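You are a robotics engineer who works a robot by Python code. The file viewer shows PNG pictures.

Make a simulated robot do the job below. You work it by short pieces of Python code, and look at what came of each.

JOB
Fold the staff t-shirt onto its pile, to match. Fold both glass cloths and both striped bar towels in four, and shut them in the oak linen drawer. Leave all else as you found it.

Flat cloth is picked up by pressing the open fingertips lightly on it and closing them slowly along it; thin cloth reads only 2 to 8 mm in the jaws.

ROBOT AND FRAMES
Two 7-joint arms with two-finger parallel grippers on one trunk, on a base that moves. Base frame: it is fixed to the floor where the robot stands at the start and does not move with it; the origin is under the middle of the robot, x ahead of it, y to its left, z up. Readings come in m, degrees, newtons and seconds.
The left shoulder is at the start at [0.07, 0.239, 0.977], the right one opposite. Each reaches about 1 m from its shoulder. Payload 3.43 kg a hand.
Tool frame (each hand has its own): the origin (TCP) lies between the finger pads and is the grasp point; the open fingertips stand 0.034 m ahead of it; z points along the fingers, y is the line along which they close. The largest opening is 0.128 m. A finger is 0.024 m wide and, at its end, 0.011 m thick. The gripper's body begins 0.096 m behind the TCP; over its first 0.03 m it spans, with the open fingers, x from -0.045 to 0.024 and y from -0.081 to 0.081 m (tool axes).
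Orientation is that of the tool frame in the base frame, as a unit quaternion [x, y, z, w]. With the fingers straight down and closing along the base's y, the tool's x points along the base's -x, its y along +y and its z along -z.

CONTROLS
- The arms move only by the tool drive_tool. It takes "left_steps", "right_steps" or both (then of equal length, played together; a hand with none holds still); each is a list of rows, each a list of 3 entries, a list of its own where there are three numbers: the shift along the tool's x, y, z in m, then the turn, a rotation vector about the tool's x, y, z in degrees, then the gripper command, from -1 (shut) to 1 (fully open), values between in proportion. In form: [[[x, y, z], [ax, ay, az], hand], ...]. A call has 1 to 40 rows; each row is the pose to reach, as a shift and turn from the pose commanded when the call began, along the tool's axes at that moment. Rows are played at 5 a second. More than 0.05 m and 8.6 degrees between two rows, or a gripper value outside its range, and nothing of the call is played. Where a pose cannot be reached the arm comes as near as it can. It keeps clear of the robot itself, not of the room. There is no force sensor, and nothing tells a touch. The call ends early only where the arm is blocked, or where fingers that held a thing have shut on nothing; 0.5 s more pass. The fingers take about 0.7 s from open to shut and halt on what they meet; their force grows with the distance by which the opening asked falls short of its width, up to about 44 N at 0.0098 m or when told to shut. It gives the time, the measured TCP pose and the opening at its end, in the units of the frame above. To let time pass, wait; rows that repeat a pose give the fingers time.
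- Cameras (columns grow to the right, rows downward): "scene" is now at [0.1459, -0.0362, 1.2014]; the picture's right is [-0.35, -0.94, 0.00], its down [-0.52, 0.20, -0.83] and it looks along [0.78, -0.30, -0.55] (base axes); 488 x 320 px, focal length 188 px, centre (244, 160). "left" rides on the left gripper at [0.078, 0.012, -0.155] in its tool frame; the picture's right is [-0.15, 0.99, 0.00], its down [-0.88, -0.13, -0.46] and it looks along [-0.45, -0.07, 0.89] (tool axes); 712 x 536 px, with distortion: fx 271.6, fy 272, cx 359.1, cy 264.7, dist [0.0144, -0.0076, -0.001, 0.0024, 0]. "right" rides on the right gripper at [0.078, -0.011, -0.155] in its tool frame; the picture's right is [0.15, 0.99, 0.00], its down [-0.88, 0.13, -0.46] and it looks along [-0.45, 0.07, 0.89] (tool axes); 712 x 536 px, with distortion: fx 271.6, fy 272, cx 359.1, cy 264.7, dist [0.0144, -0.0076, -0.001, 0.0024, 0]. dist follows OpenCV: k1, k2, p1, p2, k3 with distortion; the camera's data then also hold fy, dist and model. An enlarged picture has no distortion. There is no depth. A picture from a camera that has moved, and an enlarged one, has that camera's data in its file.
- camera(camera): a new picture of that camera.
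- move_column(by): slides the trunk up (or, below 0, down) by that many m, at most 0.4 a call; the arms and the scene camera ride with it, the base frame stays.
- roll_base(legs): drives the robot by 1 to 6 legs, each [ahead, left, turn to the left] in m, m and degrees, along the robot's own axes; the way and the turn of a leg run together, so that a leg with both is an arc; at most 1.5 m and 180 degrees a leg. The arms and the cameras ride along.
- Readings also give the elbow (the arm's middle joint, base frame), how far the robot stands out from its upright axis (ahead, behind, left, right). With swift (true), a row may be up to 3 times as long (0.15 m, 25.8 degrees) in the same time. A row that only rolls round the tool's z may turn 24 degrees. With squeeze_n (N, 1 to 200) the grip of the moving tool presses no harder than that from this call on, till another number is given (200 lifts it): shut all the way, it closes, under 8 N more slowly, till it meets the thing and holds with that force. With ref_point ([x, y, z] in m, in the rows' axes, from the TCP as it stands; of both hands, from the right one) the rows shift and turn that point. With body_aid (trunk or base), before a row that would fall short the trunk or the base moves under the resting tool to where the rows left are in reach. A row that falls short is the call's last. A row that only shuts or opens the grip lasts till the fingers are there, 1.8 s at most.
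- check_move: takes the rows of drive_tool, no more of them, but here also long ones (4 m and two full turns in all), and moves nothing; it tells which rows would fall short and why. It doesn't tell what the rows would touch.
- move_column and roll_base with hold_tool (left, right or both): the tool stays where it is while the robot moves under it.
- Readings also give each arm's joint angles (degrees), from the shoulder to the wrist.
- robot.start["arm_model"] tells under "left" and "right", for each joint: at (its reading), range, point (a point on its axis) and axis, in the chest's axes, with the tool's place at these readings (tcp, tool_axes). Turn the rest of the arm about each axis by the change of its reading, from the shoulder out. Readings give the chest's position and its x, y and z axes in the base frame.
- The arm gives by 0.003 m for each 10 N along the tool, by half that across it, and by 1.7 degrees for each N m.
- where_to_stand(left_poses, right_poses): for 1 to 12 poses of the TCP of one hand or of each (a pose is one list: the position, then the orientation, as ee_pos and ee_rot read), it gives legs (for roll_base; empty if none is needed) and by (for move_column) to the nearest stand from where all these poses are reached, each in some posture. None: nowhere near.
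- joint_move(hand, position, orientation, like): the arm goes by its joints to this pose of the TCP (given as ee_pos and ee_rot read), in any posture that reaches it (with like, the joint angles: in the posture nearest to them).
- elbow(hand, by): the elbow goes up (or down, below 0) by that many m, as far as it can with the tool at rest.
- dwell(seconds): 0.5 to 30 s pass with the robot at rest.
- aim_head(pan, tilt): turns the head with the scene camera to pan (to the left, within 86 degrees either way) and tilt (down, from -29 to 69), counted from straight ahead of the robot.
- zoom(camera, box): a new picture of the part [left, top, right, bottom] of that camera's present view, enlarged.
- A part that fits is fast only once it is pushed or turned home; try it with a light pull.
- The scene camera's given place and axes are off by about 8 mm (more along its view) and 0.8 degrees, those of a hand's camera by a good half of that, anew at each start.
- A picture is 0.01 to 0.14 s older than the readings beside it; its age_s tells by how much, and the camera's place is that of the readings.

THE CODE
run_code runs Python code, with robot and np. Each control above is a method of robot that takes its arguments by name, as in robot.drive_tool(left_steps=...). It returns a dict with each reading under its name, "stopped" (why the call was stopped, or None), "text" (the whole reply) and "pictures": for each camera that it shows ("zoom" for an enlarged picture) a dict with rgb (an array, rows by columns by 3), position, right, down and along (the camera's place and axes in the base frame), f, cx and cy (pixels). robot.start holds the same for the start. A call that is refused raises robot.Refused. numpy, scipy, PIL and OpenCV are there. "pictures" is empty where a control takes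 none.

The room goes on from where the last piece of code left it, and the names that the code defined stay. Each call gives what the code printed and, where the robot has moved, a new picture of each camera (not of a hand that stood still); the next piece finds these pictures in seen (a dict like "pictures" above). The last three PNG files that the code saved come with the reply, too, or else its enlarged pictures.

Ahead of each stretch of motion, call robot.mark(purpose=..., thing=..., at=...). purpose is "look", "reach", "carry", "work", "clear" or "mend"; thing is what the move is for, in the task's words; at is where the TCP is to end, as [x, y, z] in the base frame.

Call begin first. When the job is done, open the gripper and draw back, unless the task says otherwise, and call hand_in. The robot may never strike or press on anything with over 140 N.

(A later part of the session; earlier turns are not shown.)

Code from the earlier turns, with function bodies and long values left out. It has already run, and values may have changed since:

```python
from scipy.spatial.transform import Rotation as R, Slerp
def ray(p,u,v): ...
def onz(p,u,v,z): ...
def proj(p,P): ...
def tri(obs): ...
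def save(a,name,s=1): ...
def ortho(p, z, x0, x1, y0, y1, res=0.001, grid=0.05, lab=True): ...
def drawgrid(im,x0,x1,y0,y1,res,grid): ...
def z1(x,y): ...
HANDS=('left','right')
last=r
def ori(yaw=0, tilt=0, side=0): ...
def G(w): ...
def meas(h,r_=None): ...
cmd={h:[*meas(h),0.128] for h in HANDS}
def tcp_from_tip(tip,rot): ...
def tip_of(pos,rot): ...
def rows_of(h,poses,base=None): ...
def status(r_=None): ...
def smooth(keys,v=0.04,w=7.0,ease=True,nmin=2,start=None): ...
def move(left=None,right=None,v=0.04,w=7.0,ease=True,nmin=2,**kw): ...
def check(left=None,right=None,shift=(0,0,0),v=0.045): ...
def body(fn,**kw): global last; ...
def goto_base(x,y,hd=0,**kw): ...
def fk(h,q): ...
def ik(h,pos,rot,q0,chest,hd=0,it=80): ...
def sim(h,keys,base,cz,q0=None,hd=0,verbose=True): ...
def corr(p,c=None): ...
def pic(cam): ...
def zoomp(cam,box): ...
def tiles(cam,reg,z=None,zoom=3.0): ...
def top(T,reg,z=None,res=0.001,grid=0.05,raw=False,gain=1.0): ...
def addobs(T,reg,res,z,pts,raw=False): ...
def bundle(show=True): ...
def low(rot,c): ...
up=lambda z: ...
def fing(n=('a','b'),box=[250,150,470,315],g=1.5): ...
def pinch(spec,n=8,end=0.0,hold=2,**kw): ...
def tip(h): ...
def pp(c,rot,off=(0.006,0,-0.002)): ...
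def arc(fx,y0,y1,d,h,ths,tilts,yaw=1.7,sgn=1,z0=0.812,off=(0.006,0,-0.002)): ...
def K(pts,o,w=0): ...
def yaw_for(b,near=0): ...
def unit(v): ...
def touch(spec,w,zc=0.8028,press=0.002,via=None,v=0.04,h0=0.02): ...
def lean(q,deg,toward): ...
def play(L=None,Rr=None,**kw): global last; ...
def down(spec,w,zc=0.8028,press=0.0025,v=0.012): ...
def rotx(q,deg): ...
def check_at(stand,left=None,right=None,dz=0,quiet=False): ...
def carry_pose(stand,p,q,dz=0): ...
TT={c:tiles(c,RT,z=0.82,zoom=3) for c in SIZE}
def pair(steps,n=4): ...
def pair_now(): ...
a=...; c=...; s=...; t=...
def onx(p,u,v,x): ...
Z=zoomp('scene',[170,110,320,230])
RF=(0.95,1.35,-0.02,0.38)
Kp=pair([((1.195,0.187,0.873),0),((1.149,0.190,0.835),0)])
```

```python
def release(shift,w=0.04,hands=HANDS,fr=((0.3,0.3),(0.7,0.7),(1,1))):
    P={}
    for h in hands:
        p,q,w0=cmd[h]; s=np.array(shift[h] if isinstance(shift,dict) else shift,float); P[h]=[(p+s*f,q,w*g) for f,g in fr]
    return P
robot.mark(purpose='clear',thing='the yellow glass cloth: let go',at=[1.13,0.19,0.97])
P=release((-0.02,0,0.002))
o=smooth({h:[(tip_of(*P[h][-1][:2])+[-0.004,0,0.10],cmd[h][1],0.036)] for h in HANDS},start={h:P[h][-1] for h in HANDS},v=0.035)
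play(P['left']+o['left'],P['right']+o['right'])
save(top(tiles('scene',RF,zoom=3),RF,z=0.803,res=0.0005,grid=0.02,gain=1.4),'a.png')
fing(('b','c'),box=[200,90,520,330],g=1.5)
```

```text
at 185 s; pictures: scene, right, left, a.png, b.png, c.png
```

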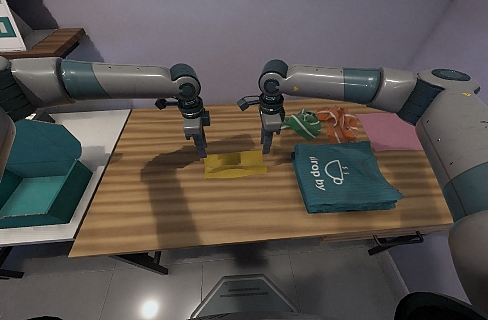

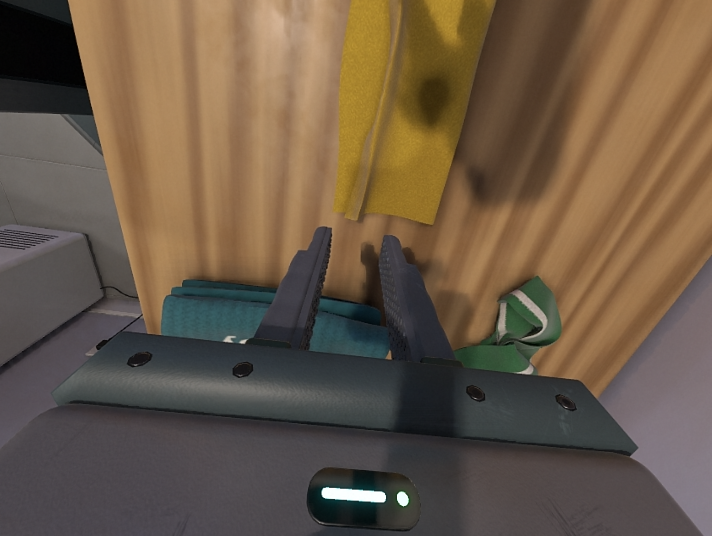

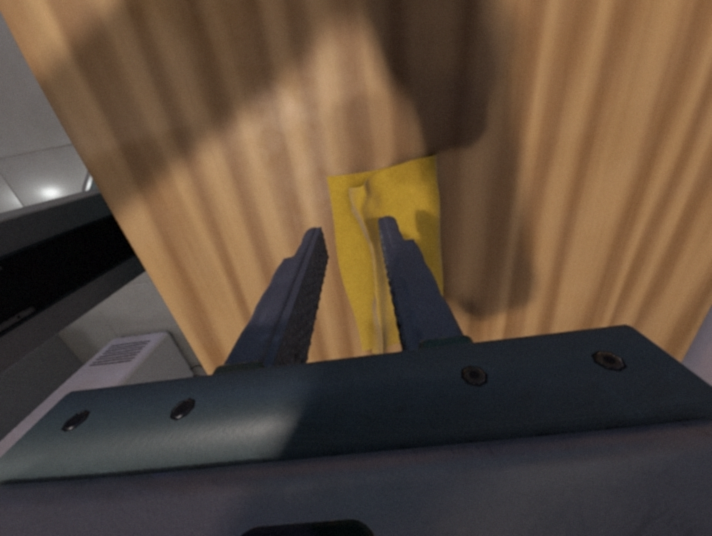

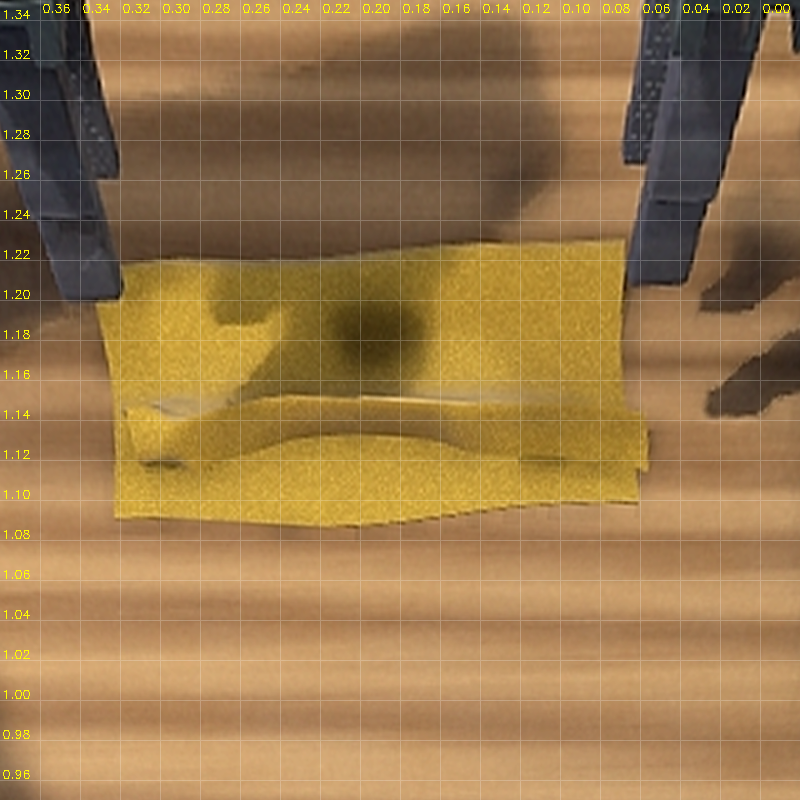

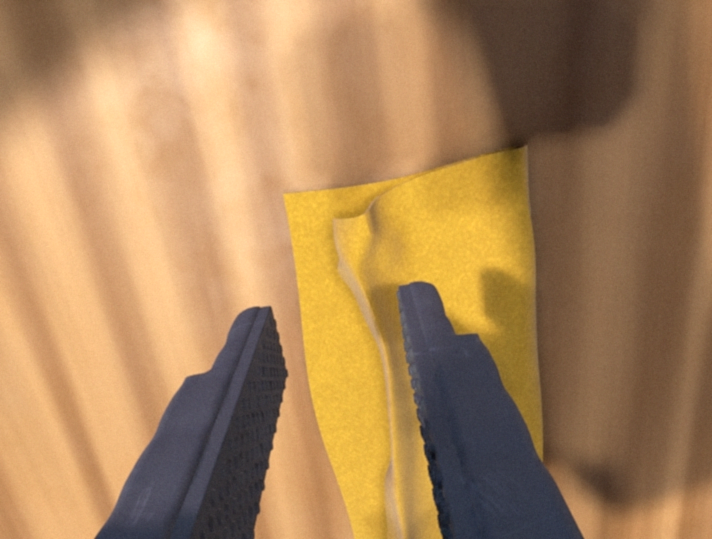

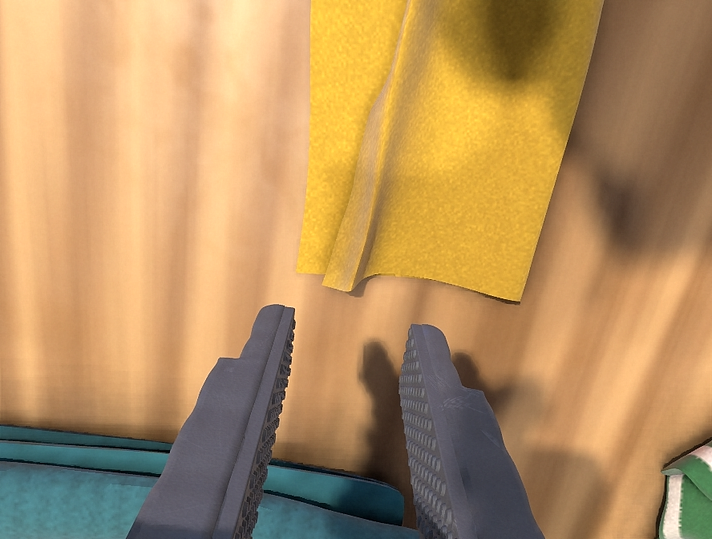

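```python
robot.mark(purpose='mend',thing='the yellow glass cloth: smooth out the ruck at the hem',at=[1.13,0.285,0.836])
oF=ori(-88.3)
cL=np.array([1.1435,0.286,0]); cR=np.array([1.1465,0.097,0])
down({'left':(cL,oF),'right':(cR,oF)},0.025,zc=0.8028,press=0.0015,v=0.022)
save(np.clip(zoomp('left',[270,150,440,290])['rgb']*1.3,0,255),'b.png')
def spread(shift,w1,hands=HANDS,n=6):
    P={}
    for h in hands:
        p,q,w0=cmd[h]; s=np.array(shift[h] if isinstance(shift,dict) else shift,float); P[h]=[(p+s*(i+1)/n,q,w0+(w1-w0)*(i+1)/n) for i in range(n)]
    return P
def then(P,keys,**kw):
    o=smooth(keys,start={h:P[h][-1] for h in keys},**kw)
    return {h:P[h]+o[h] for h in keys}
P=spread((-0.0145,0,0),0.054)
P={h:v+[(v[-1][0]+[0,0,0.0002],)+v[-1][1:]] for h,v in P.items()}
P=then(P,{h:[(tip_of(*P[h][-1][:2])+[0,0,0.11],cmd[h][1],0.054)] for h in HANDS},v=0.035)
play(P['left'],P['right'])
save(top(tiles('scene',RF,zoom=3),RF,z=0.803,res=0.0005,grid=0.02,gain=1.4),'a.png')
```

```text
left give mm 1.6 tip [1.1417 0.2841 0.8029] w 0.0252
right give mm 1.8 tip [1.1442 0.0961 0.8031] w 0.0235
at 190 s; pictures: scene, right, left, b.png, a.png
```

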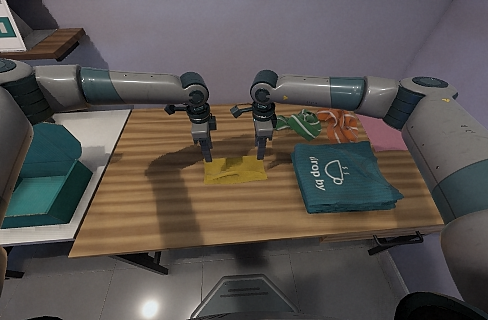

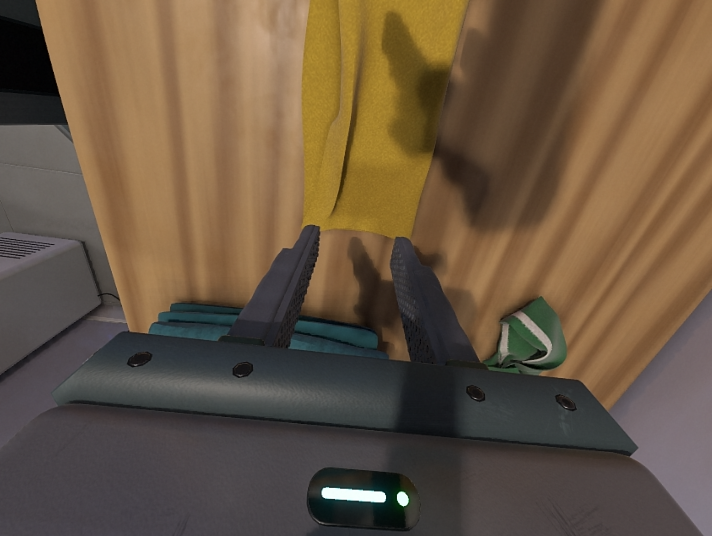

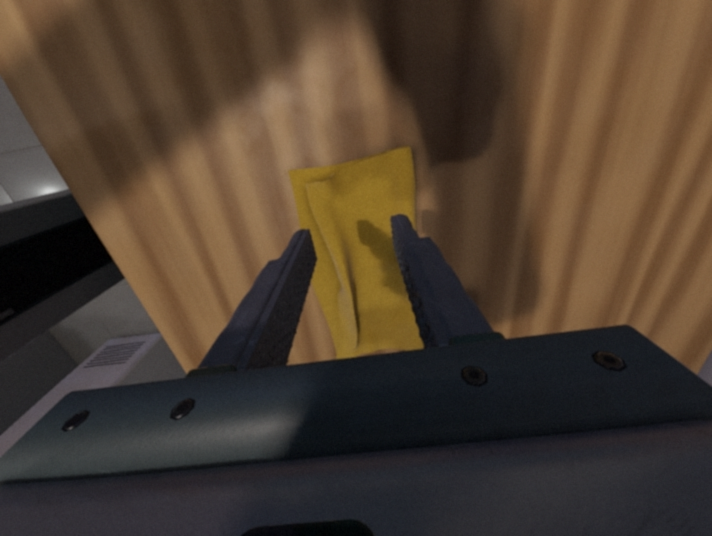

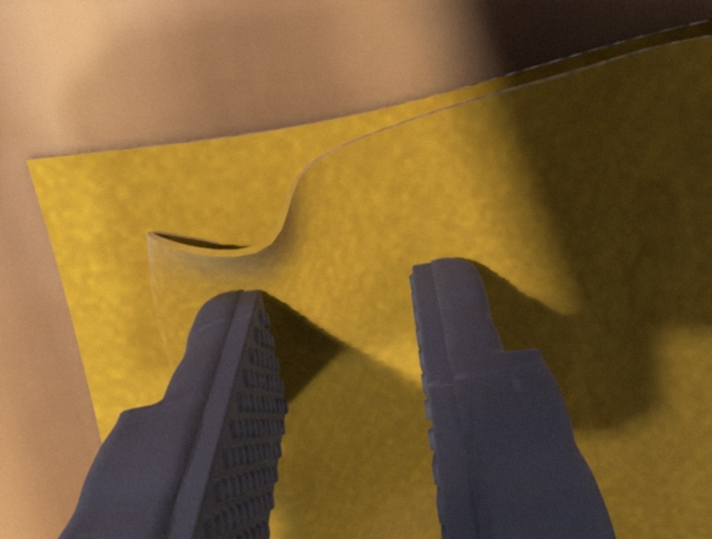

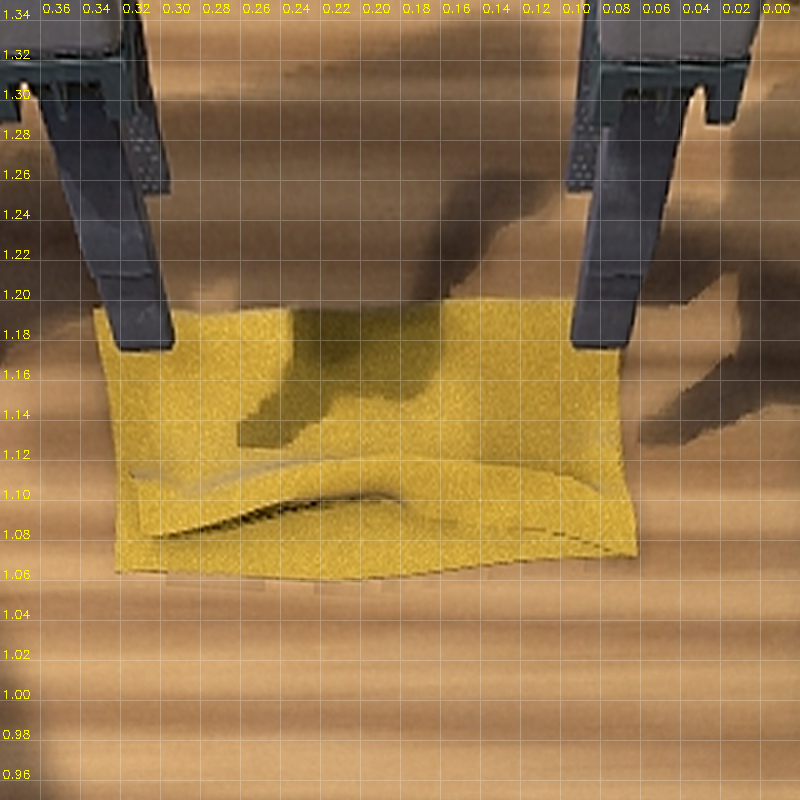

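```python
def sweep(h,xy,dirn,yaw,w0=0.012,w1=0.095,zc=0.8028,tilt=1.3,other=None,press=0.002,lift=0.08,n=10):
    """rear finger pins at xy-dirn*(w0/2+.0055); front finger sweeps along dirn"""
    q=lean(ori(yaw),tilt,dirn); u=q.apply([0,1,0]); u=u*np.sign(u@np.array([dirn[0],dirn[1],0]))
    ez=(meas(h)[0]-cmd[h][0])[2]
    c=np.array([xy[0],xy[1],zc-press-ez+u[2]*(w0/2+0.0055)])
    keys={h:[(c+up(0.03),q,w0),(c+up(0.008),q,w0)]}
    if other: keys.update(other)
    if not move(v=0.035,**keys): return
    move(v=0.006,ease=False,**{h:[(c,q,w0)]})
    print('give',1000*((meas(h)[0]-cmd[h][0])[2]-ez))
    P=spread(u*(w1-w0)/2,w1,hands=[h],n=n); P[h].append((P[h][-1][0]+up(0.0003),q,w1))
    P=then(P,{h:[(tip_of(*P[h][-1][:2])+up(lift),q,0.06)]},v=0.035)
    P[h]=[(p,qq,w1 if p[2]<P[h][n][0][2]+0.02 and i>=n else w) for i,(p,qq,w) in enumerate(P[h])]
    play(P.get('left'),P.get('right'))
robot.mark(purpose='mend',thing='the yellow glass cloth: sweep the ruck out',at=[1.112,0.215,0.836])
sweep('left',(1.155,0.215),(-1,0),-88.3,other={'right':[((1.12,0.0,0.95),ori(-105),0.04),((1.12,-0.03,0.96),ori(-115),0.04)]})
save(top(tiles('scene',RF,zoom=3),RF,z=0.803,res=0.0005,grid=0.02,gain=1.4),'a.png')
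```

```text
give 1.3479617813446643
at 198 s; pictures: scene, right, left, a.png
```

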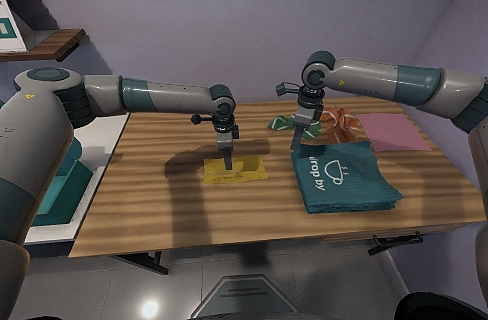

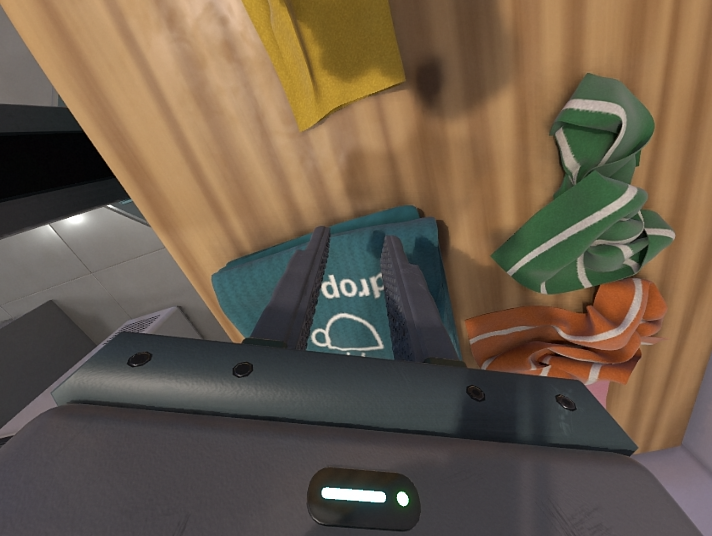

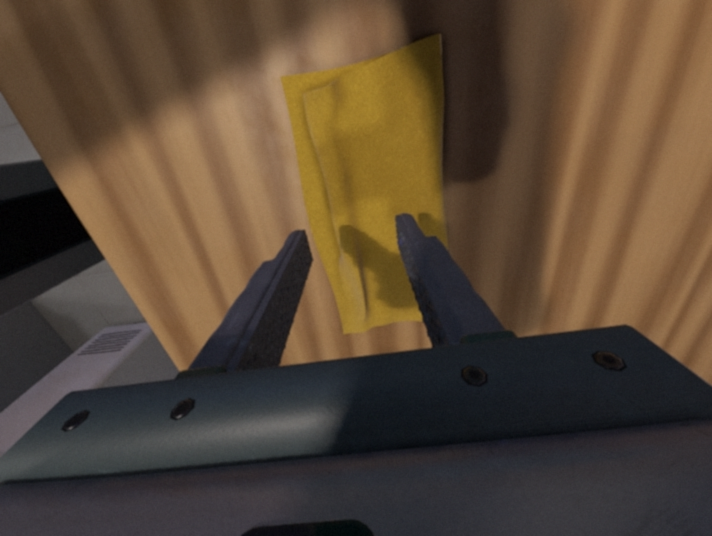

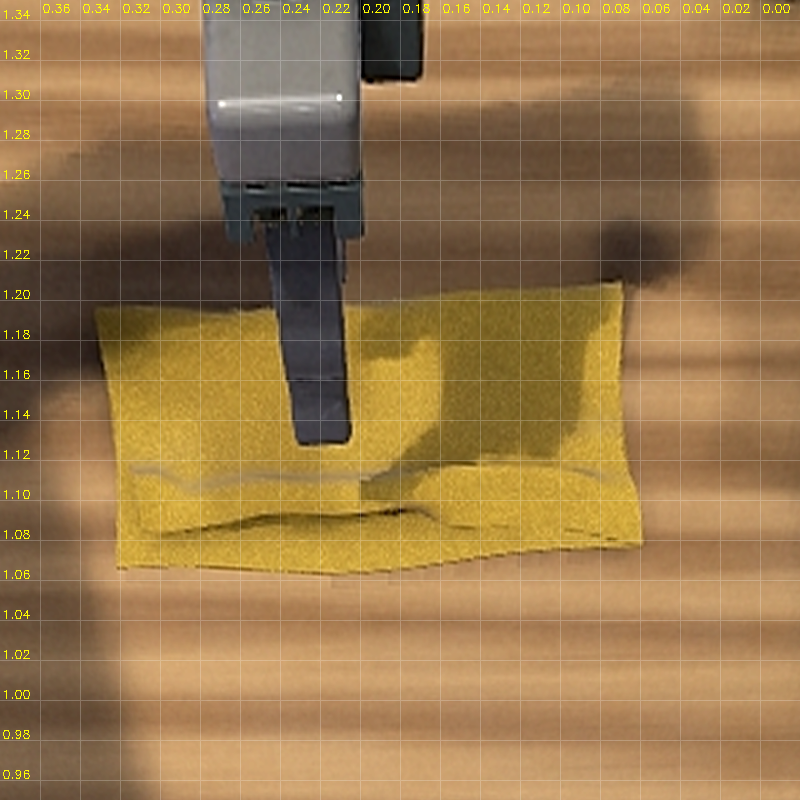

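```python
save(np.clip(zoomp('left',[270,50,400,150])['rgb']*2.0,0,255),'a.png',1.3)
save(np.clip(zoomp('left',[290,170,450,340])['rgb']*2.0,0,255),'b.png',1.3)
save(np.clip(zoomp('right',[225,0,405,135])['rgb']*1.7,0,255),'c.png',1.5)
```

```text
at 198 s; pictures: a.png, b.png, c.png
```

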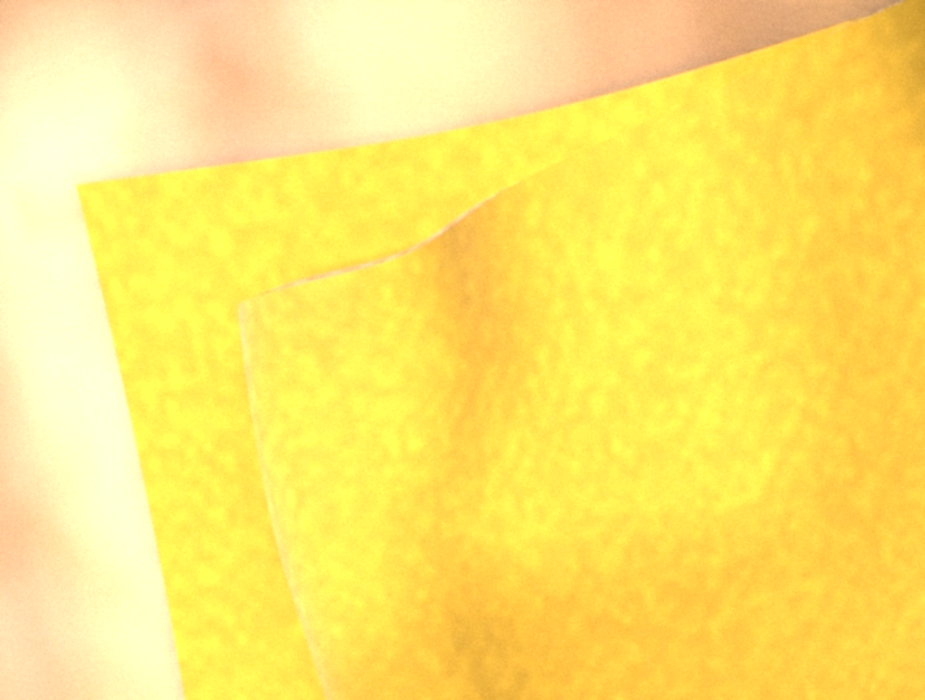

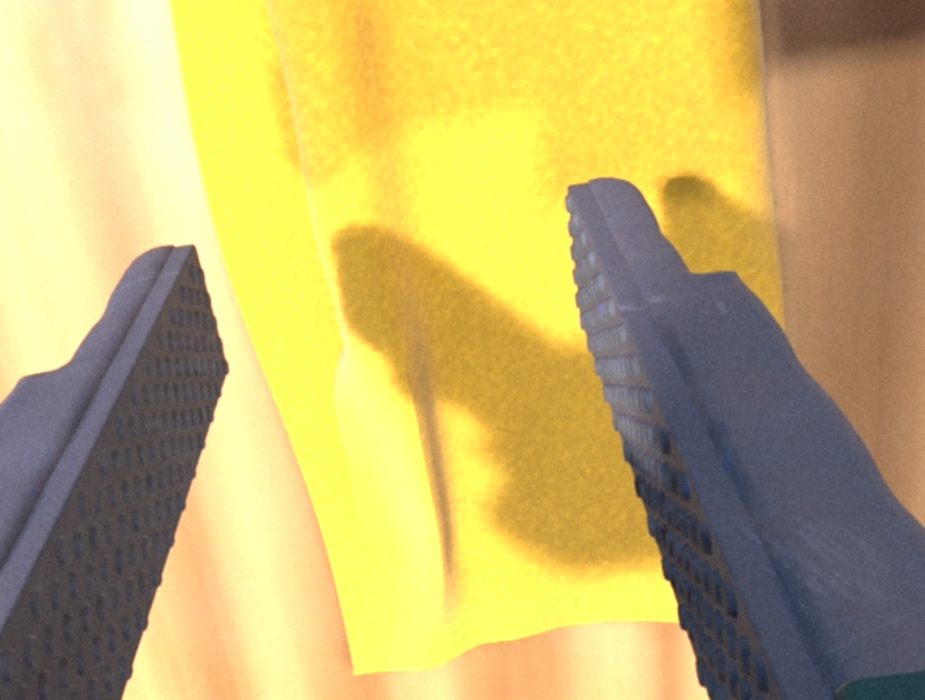

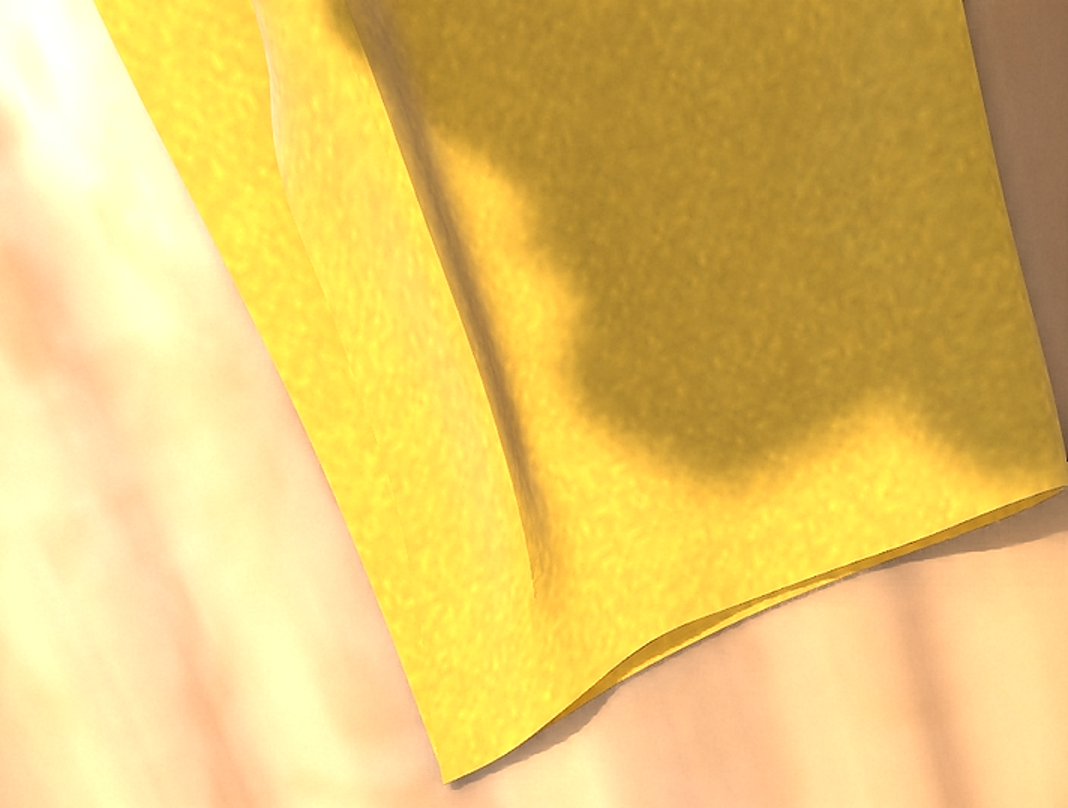

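```python
oP=ori(-183)
for SP in ((0.70,-0.20,-50),(0.71,-0.18,-50),(0.72,-0.17,-52),(0.69,-0.21,-47)):
    check_at(SP,[((1.437,-0.592,0.95),oP),((1.437,-0.592,0.80),oP),((1.40,-0.55,1.03),oP)],[((1.203,-0.578,0.95),oP),((1.203,-0.578,0.80),oP),((1.166,-0.536,1.03),oP)])
    sim('right',[((1.203,-0.578,0.95),oP),((1.203,-0.578,0.80),oP),((1.166,-0.536,1.03),oP)],SP[:2],1.278,hd=SP[2]); sim('left',[((1.437,-0.592,0.80),oP)],SP[:2],1.278,hd=SP[2])
RG=(1.14,1.5,-0.76,-0.42)
save(np.hstack([top(TT['scene'],RG,z=0.802,res=0.0006,grid=0.02,gain=1.3),top(TT['right'],RG,z=0.802,res=0.0006,grid=0.02,gain=1.3)]),'a.png')
```

```text
(0.7, -0.2, -50) every row is in reach
right [ 1.203 -0.578  0.95 ] err 0.000 [ 83.  -4. -90.  71. -96.  89.  28.] elb [ 0.88 -0.69  1.23]
right [ 1.203 -0.578  0.8  ] err 0.000 [  71.   -6.  -94.   62. -106.   80.   23.] elb [ 0.88 -0.66  1.14]
right [ 1.166 -0.536  1.03 ] err 0.000 [ 90.  -2. -87.  84. -90.  93.  39.] elb [ 0.87 -0.71  1.28]
left [ 1.437 -0.592  0.8  ] err 0.000 [  77.   24. -102.   44.   94.  -70. -113.] elb [ 1.3  -0.31  1.18]
(0.71, -0.18, -50) every row is in reach
right [ 1.203 -0.578  0.95 ] err 0.000 [ 83.  -1. -89.  73. -96.  89.  27.] elb [ 0.88 -0.69  1.23]
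right [ 1.203 -0.578  0.8  ] err 0.000 [  71.   -4.  -94.   63. -106.   80.   22.] elb [ 0.88 -0.66  1.14]
right [ 1.166 -0.536  1.03 ] err 0.000 [ 90.   1. -87.  86. -90.  93.  38.] elb [ 0.87 -0.7   1.28]
left [ 1.437 -0.592  0.8  ] err 0.000 [  77.   21. -102.   40.   94.  -70. -113.] elb [ 1.3  -0.31  1.18]
(0.72, -0.17, -52) every row is in reach
right [ 1.203 -0.578  0.95 ] err 0.000 [ 83.  -2. -89.  72. -96.  89.  25.] elb [ 0.88 -0.68  1.23]
right [ 1.203 -0.578  0.8  ] err 0.000 [  71.   -5.  -94.   63. -106.   80.   20.] elb [ 0.88 -0.65  1.14]
right [ 1.166 -0.536  1.03 ] err 0.000 [ 90.   0. -87.  85. -90.  93.  36.] elb [ 0.87 -0.69  1.28]
left [ 1.437 -0.592  0.8  ] err 0.000 [  77.   24. -102.   44.   94.  -70. -110.] elb [ 1.31 -0.3   1.18]
(0.69, -0.21, -47) every row is in reach
right [ 1.203 -0.578  0.95 ] err 0.000 [ 83.  -2. -89.  73. -97.  89.  31.] elb [ 0.89 -0.7   1.23]
right [ 1.203 -0.578  0.8  ] err 0.000 [  71.   -4.  -94.   63. -106.   80.   26.] elb [ 0.89 -0.68  1.14]
right [ 1.166 -0.536  1.03 ] err 0.000 [ 90.   0. -86.  85. -90.  93.  41.] elb [ 0.88 -0.72  1.28]
left [ 1.437 -0.592  0.8  ] err 0.000 [  77.   19. -101.   37.   95.  -71. -118.] elb [ 1.27 -0.32  1.18]
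at 198 s; pictures: scene, a.png
```

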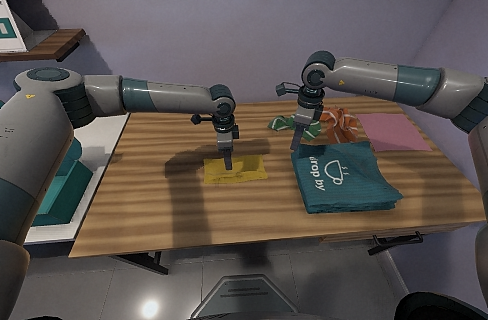

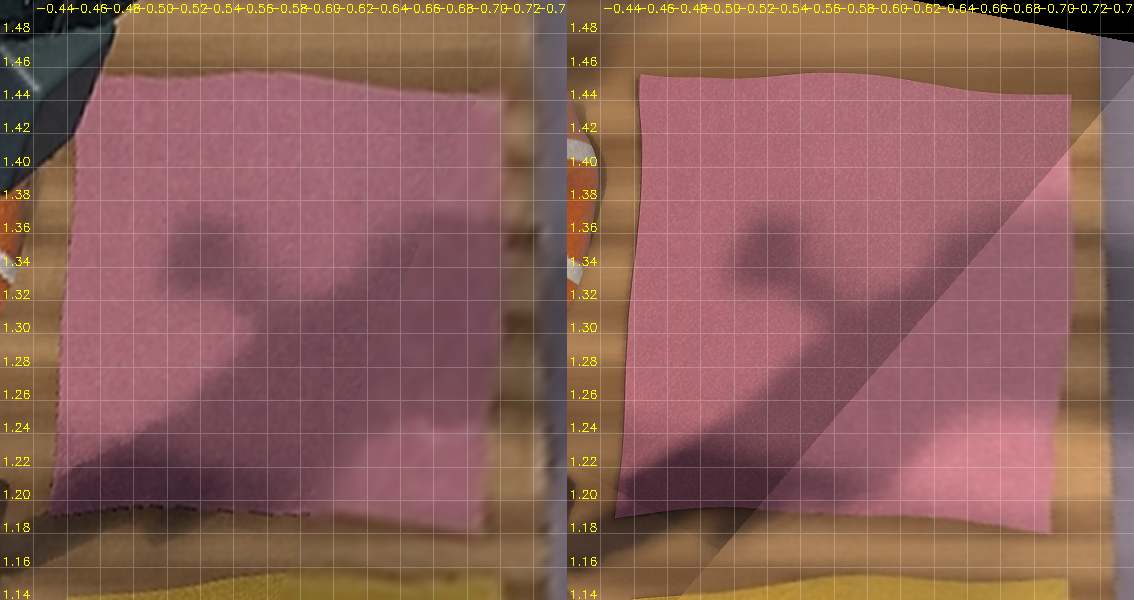

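```python
SP=(0.70,-0.15,-54)
oPL=ori(-3,8)*R.from_euler('z',180,degrees=True)
print(oPL.apply([0,0,1]),oPL.apply([1,0,0]),oP.apply([1,0,0]))
t=check_at(SP,[((1.42,-0.57,0.90),oPL),((1.44,-0.592,0.80),oPL),((1.40,-0.52,1.02),oPL)],[((1.19,-0.56,0.90),oP),((1.207,-0.58,0.80),oP),((1.167,-0.508,1.02),oP)])
sim('right',[((1.20,-0.53,0.95),oP),((1.207,-0.58,0.86),oP),((1.207,-0.58,0.80),oP),((1.167,-0.508,1.02),oP)],SP[:2],1.278,hd=SP[2])
pL,qL_=carry_pose(SP,(1.37,-0.40,0.95),oPL); pR,qR_=carry_pose(SP,(1.20,-0.53,0.95),oP)
print(pL,pR,np.linalg.norm(pL[:2]-[0.522,0.176]))
KL=[((1.14,0.40,0.95),ori(-110),0.04),(pL,qL_,0.04)]; KR=[((1.12,0.1,0.96),ori(-122),0.04),(pR,qR_,0.04)]
t2=check(left=KL,right=KR)
if 'every row' in t and 'every row' in t2:
    robot.mark(purpose='reach',thing='the pink glass cloth: both ends of its middle line',at=[1.207,-0.58,0.836])
    move(left=KL,right=KR); status()
    bx,by,bh=last['robot x, y, heading']; e=np.array(last['right_elbow'])-[bx,by,0]
    print('elbow at the stand',R.from_euler('z',SP[2]-bh,degrees=True).apply(e)+[SP[0],SP[1],0])
```

```text
[ 0.139  -0.0073 -0.9903] [ 0.9889 -0.0518  0.1392] [ 0.9986 -0.0523  0.    ]
(0.7, -0.15, -54) every row is in reach
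right [ 1.2  -0.53  0.95] err 0.000 [ 83.  -9. -90.  67. -96.  89.  25.] elb [ 0.88 -0.63  1.23]
right [ 1.207 -0.58   0.86 ] err 0.000 [  76.  -10.  -92.   55. -101.   83.   14.] elb [ 0.87 -0.61  1.18]
right [ 1.207 -0.58   0.8  ] err 0.000 [  71.  -12.  -94.   48. -104.   78.   11.] elb [ 0.88 -0.59  1.15]
right [ 1.167 -0.508  1.02 ] err 0.000 [ 89.  -5. -87.  79. -91.  92.  33.] elb [ 0.86 -0.65  1.28]
[1.1183 0.5708 0.95  ] [1.1235 0.3569 0.95  ] 0.7151234166933407
every row is in reach
left tip [1.1171 0.57   0.9504] meas-cmd mm [-1.1 -0.5  0.4] rot err 0.4 w 0.0407 J [96.5, 58.2, -107.6, 107.8, 81.6, -78.7, -78.1] elb [0.849, 0.767, 1.295]
right tip [1.1197 0.3574 0.9523] meas-cmd mm [-4.   0.2  2.3] rot err 0.7 w 0.0388 J [83.1, -7.6, -88.0, 71.0, -97.8, 89.9, 27.0] elb [1.013, 0.03, 1.227]
t 202.0 base [0.5222, 0.1757, -0.0] chest [0.5318, 0.1837, 1.2757] stopped None
elbow at the stand [ 0.8706 -0.6327  1.227 ]
at 202 s; pictures: scene, right, left
```

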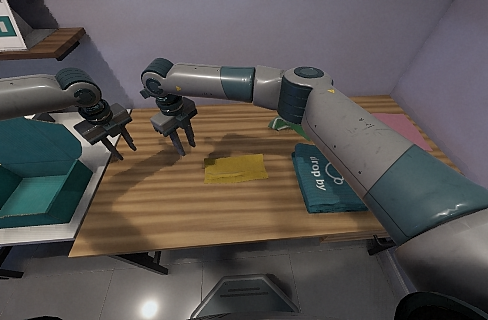

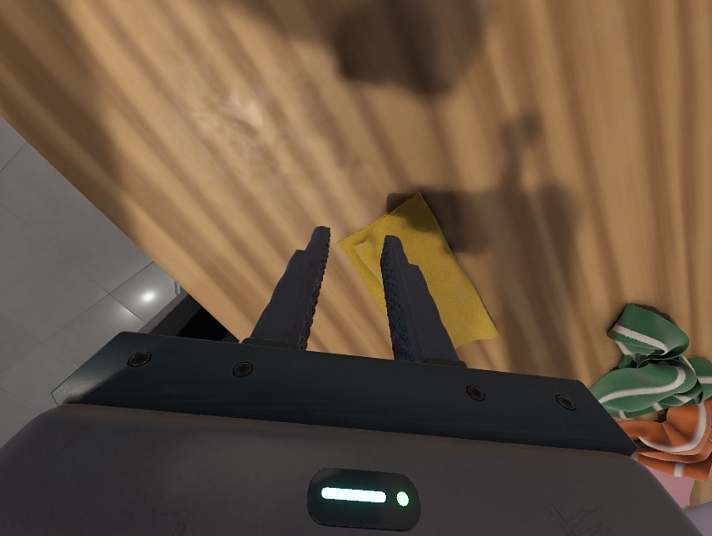

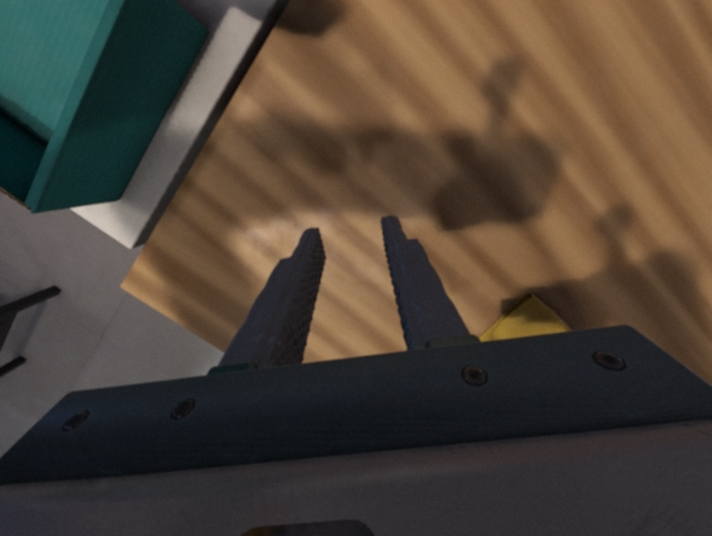

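```python
goto_base(*SP); status()
cL=np.array([1.440,-0.592,0]); cR=np.array([1.210,-0.580,0])
KL=[(low(oPL,cL+up(0.842)),oPL,0.04)]; KR=[(cR+up(0.842),oP,0.04)]
t=check(left=KL+[(low(oPL,cL+up(0.80)),oPL,0.04)],right=KR+[(cR+up(0.80),oP,0.04)])
if 'every row' in t and not last['stopped']:
    move(left=KL,right=KR,v=0.035); status()
    save(np.hstack([top(tiles(c,RG,zoom=1.5 if c!='scene' else 4),RG,z=0.802,res=0.0007,grid=0.02,gain=1.3) for c in ('left','right','scene')]),'a.png')
```

```text
left tip [ 1.3687 -0.391   0.9499] meas-cmd mm [-1.1  0.6  0.4] rot err 0.4 w 0.0407 J [96.5, 58.3, -107.6, 107.7, 81.8, -78.9, -78.3] elb [1.369, -0.056, 1.295]
right tip [ 1.1995 -0.5187  0.9523] meas-cmd mm [-2.2  3.4  2.3] rot err 0.7 w 0.0388 J [83.2, -7.8, -87.9, 70.9, -97.7, 90.0, 27.1] elb [0.873, -0.625, 1.227]
t 204.6 base [0.706, -0.147, -53.9] chest [0.7104, -0.1507, 1.2757] stopped None
every row is in reach
left tip [ 1.449  -0.591   0.8447] meas-cmd mm [-1.3  1.7  1.3] rot err 0.3 w 0.0407 J [81.9, 26.6, -102.8, 49.8, 87.0, -70.4, -103.5] elb [1.303, -0.278, 1.214]
right tip [ 1.2099 -0.5745  0.8453] meas-cmd mm [-0.4  5.4  3.3] rot err 0.9 w 0.0388 J [75.7, -8.7, -92.4, 56.2, -102.0, 81.4, 14.7] elb [0.871, -0.611, 1.172]
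t 207.0 base [0.7059, -0.1467, -53.9] chest [0.7106, -0.1474, 1.2769] stopped None
at 207 s; pictures: scene, right, left, a.png
```

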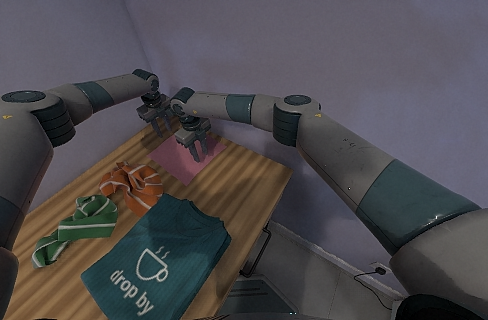

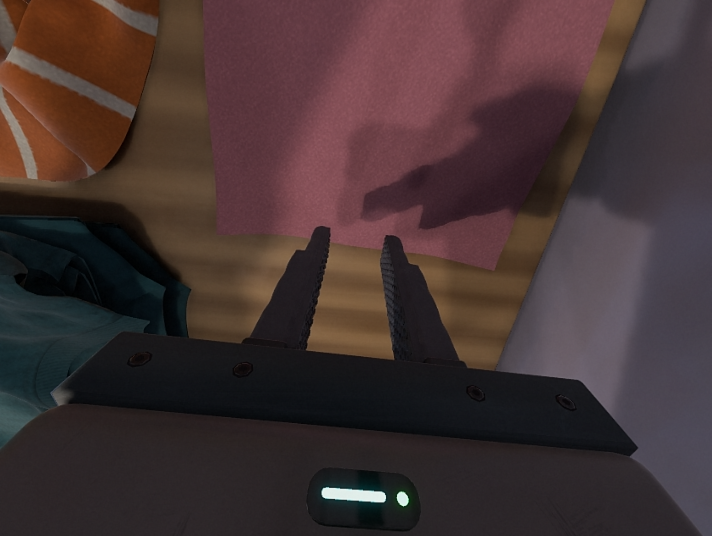

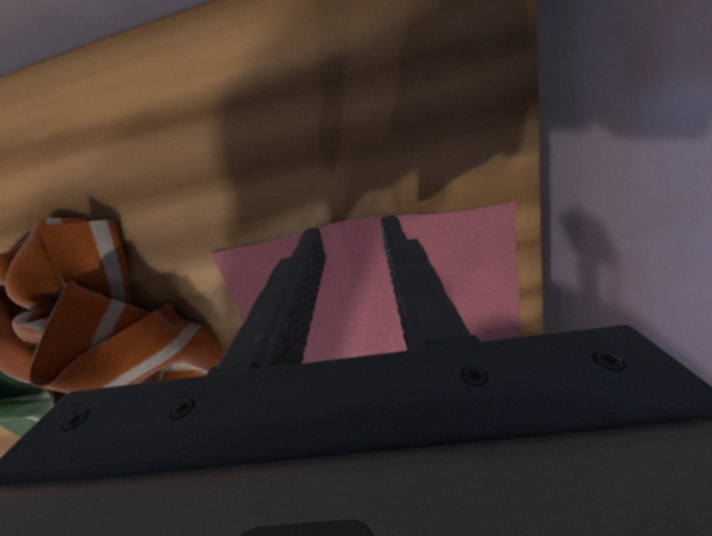

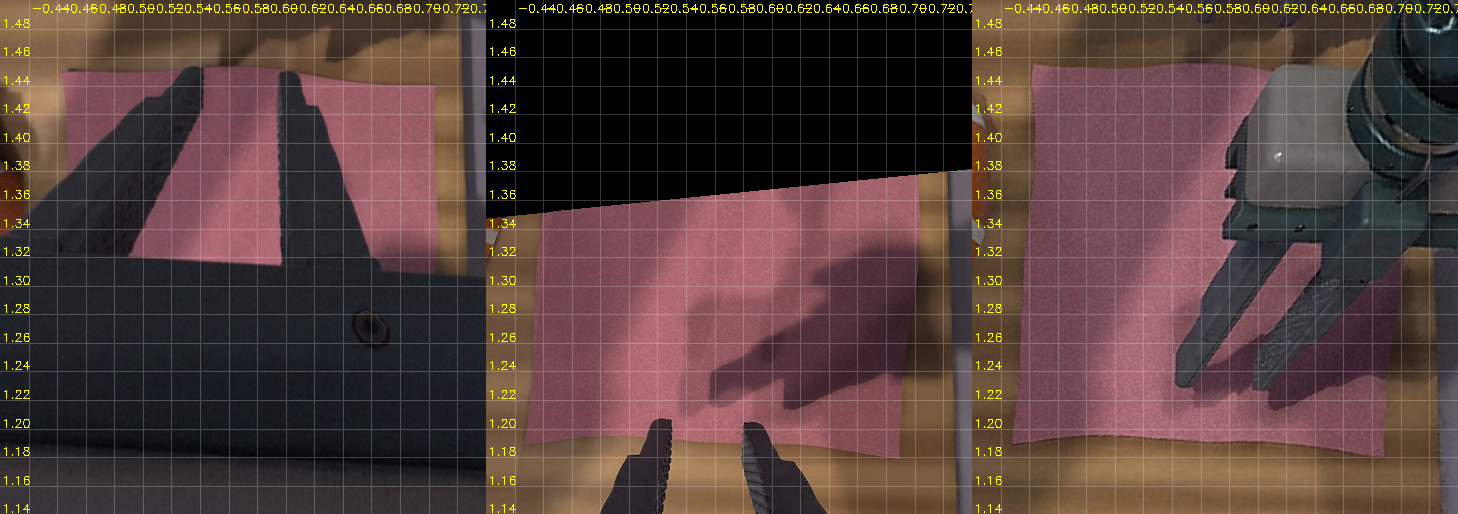

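```python
def resync(hands=HANDS):
    for h in hands: cmd[h][0],cmd[h][1]=meas(h)
resync()
cL=np.array([1.432,-0.593,0]); cR=np.array([1.207,-0.5795,0])
down({'left':(cL,oPL),'right':(cR,oP)},0.04,zc=0.8017,v=0.015)
robot.mark(purpose='work',thing='the pink glass cloth: first fold',at=[1.17,-0.52,1.05])
def pinch(spec,n=7,end=0.0,hold=2,**kw):
    P={}
    for h,s in spec.items():
        p,q,w=cmd[h]; s=np.array(s,float)
        P[h]=[(p+s*(i+1)/n+up(0.00012*(i+1)),q,w+(end-w)*(i+1)/n) for i in range(n)]
        P[h]+=[(P[h][-1][0]+up(0.00012*(j+1)),q,end) for j in range(hold)]
    return play(P.get('left'),P.get('right'),**kw)
t0=last['time']
pinch({'left':(0,0,0),'right':(0,0,0)},n=7,hold=3)
print(last['time']-t0,last['left_gripper_width'],last['right_gripper_width'])
c,a,s=pair_now()
Kp=pair([(c+[0,0,0.06],0),(c+[-0.015,0.02,0.15],0)])
t=check(**Kp)
if 'every row' in t and min(last['left_gripper_width'],last['right_gripper_width'])>0.0008:
    move(**Kp,v=0.025)
status(); fing(box=[200,60,520,300],g=1.5)
save(np.clip(zoomp('scene',[130,100,250,190])['rgb']*1.6,0,255),'c.png',2)
```

```text
left give mm 2.4 tip [ 1.4424 -0.5933  0.803 ] w 0.0399
right give mm 2.5 tip [ 1.2076 -0.5798  0.8017] w 0.0389
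12.800000000000011 0.0027 0.0027
every row is in reach
left tip [ 1.4276 -0.5737  0.9528] meas-cmd mm [-0.   0.1 -0.3] rot err 0.4 w 0.0027 J [91.8, 33.1, -102.8, 65.8, 88.2, -78.8, -95.5] elb [1.329, -0.239, 1.281]
right tip [ 1.1907 -0.5612  0.9508] meas-cmd mm [-2.  -1.3 -0.8] rot err 0.4 w 0.0027 J [83.7, -4.6, -88.5, 69.4, -97.2, 89.3, 23.3] elb [0.857, -0.642, 1.23]
t 224.8 base [0.706, -0.1467, -53.9] chest [0.7106, -0.1475, 1.2759] stopped None
at 225 s; pictures: scene, right, left, a.png, b.png, c.png
```

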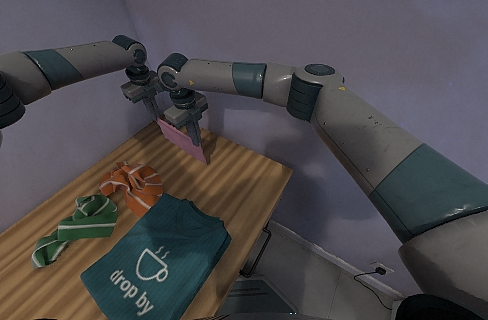

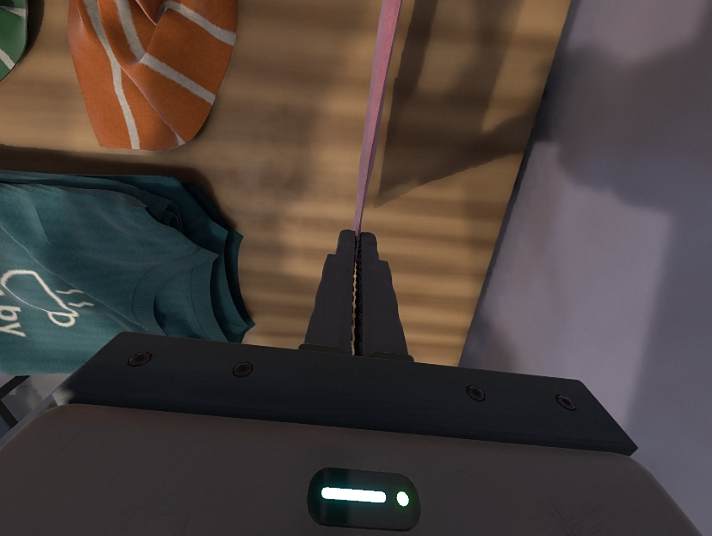

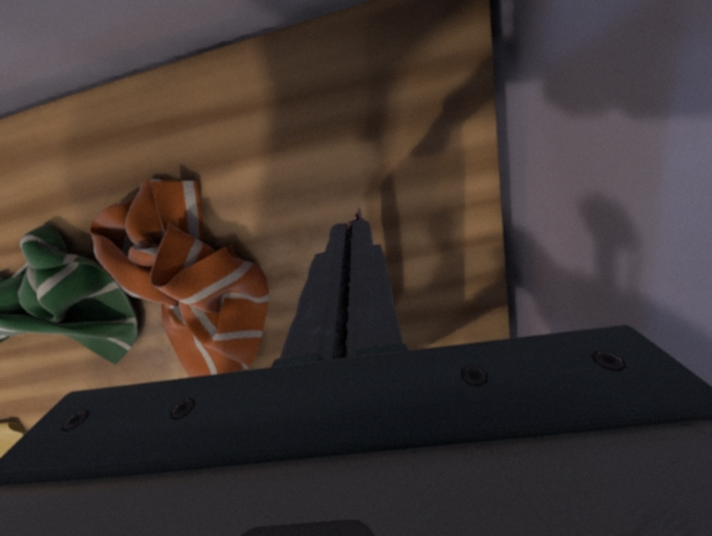

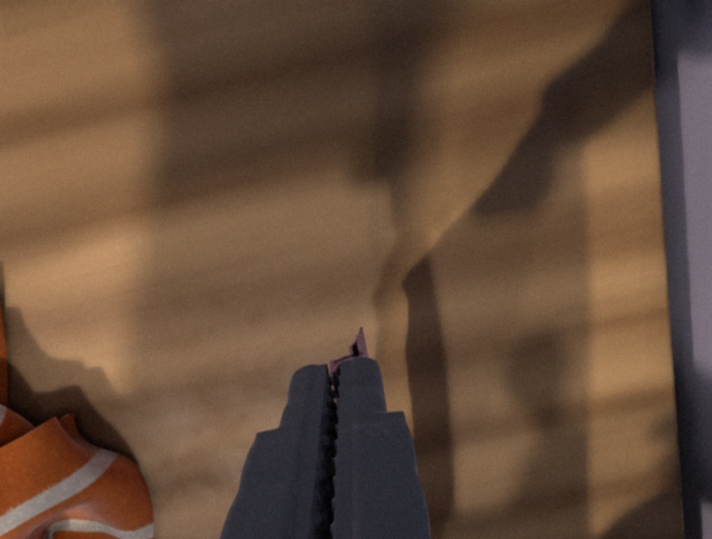

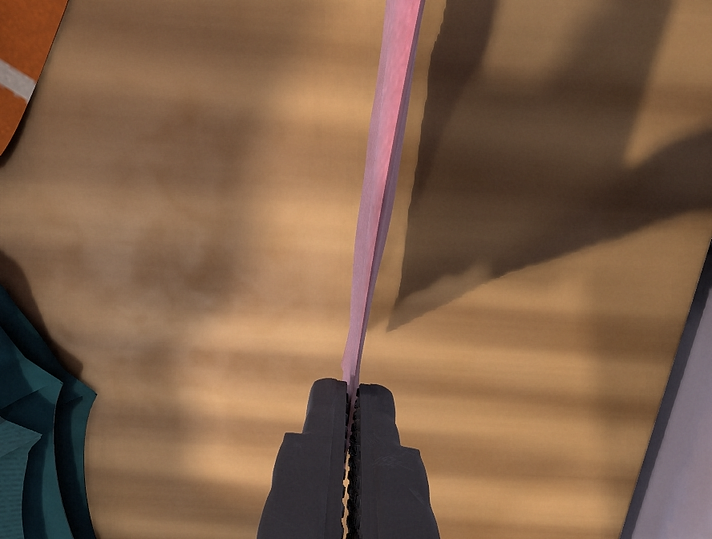

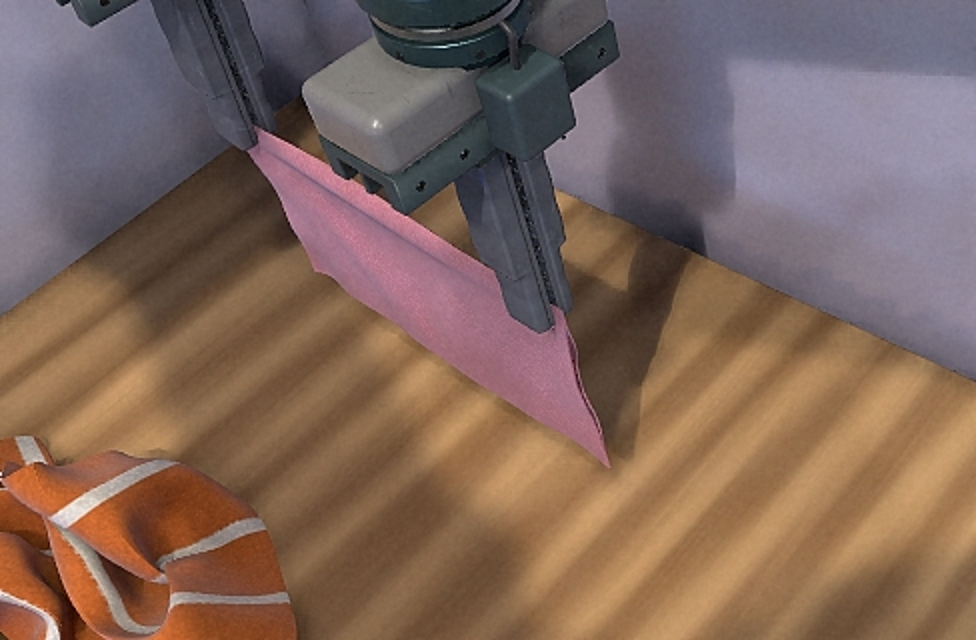

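```python
robot.mark(purpose='carry',thing='the pink glass cloth: to the free part of the table',at=[1.01,0.08,0.85])
Kp=pair([((1.24,-0.47,1.03),12)])
t=check(**Kp); _=sim('right',[k[:2] for k in Kp['right']],last['robot x, y, heading'][:2],1.277,hd=-53.9)
if 'every row' in t and max(-x[2][3][1] for x in _)<0.675:
    move(**Kp,v=0.03,w=5); status()
    goto_base(0.50,0.18,0)
    c,a,s=pair_now(); print(c,a,s)
    Kp=pair([((0.98,0.30,1.0),(91.7-a)*0.6),((0.875,0.19,0.945),91.7-a)])
    t=check(**Kp)
    if 'every row' in t: move(**Kp,v=0.03,w=5)
    status(); print(pair_now())
    save(np.clip(zoomp('scene',[170,130,320,250])['rgb']*1.4,0,255),'a.png',2)
```

```text
every row is in reach
right [ 1.175 -0.542  0.971] err 0.000 [ 85.  -3. -89.  75. -95.  90.  25.] elb [ 0.86 -0.65  1.24]
right [ 1.157 -0.524  0.99 ] err 0.000 [ 88.  -2. -90.  81. -92.  90.  27.] elb [ 0.85 -0.66  1.26]
right [ 1.14  -0.506  1.01 ] err 0.000 [ 90.  -1. -90.  87. -90.  90.  28.] elb [ 0.84 -0.67  1.28]
right [ 1.123 -0.488  1.029] err 0.000 [ 93.  -0. -90.  92. -87.  90.  29.] elb [ 0.84 -0.67  1.3 ]
left tip [ 1.356  -0.4529  1.0305] meas-cmd mm [-0.6 -0.5 -0.2] rot err 0.2 w 0.0027 J [101.9, 49.0, -103.6, 100.2, 89.1, -87.2, -66.5] elb [1.361, -0.122, 1.332]
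right tip [ 1.1211 -0.488   1.0286] meas-cmd mm [-2.4 -0.3 -0.7] rot err 0.4 w 0.0027 J [88.9, 0.0, -84.8, 92.6, -91.5, 95.2, 30.0] elb [0.833, -0.667, 1.271]
t 227.3 base [0.7059, -0.1467, -53.9] chest [0.7103, -0.1467, 1.2762] stopped None
[1.0792 0.4158 1.03  ] 61.729855654831745 0.23764782936050233
every row is in reach
left tip [0.8731 0.3056 0.9439] meas-cmd mm [ 1.6 -2.4 -2.1] rot err 0.3 w 0.0027 J [91.6, 26.8, -105.0, 138.8, 83.1, -87.0, 25.1] elb [0.97, 0.583, 1.28]
right tip [0.8775 0.0706 0.9419] meas-cmd mm [-1.2 -1.5 -2.1] rot err 0.5 w 0.0027 J [79.8, 32.2, -91.6, 139.3, -101.3, 92.2, 14.6] elb [0.935, -0.261, 1.209]
t 235.0 base [0.4981, 0.1867, -0.8] chest [0.5031, 0.1854, 1.2765] stopped None
(array([0.8753, 0.1881, 0.9429]), np.float64(91.08039778205672), np.float64(0.2351017902971903))
at 235 s; pictures: scene, right, left, a.png
```

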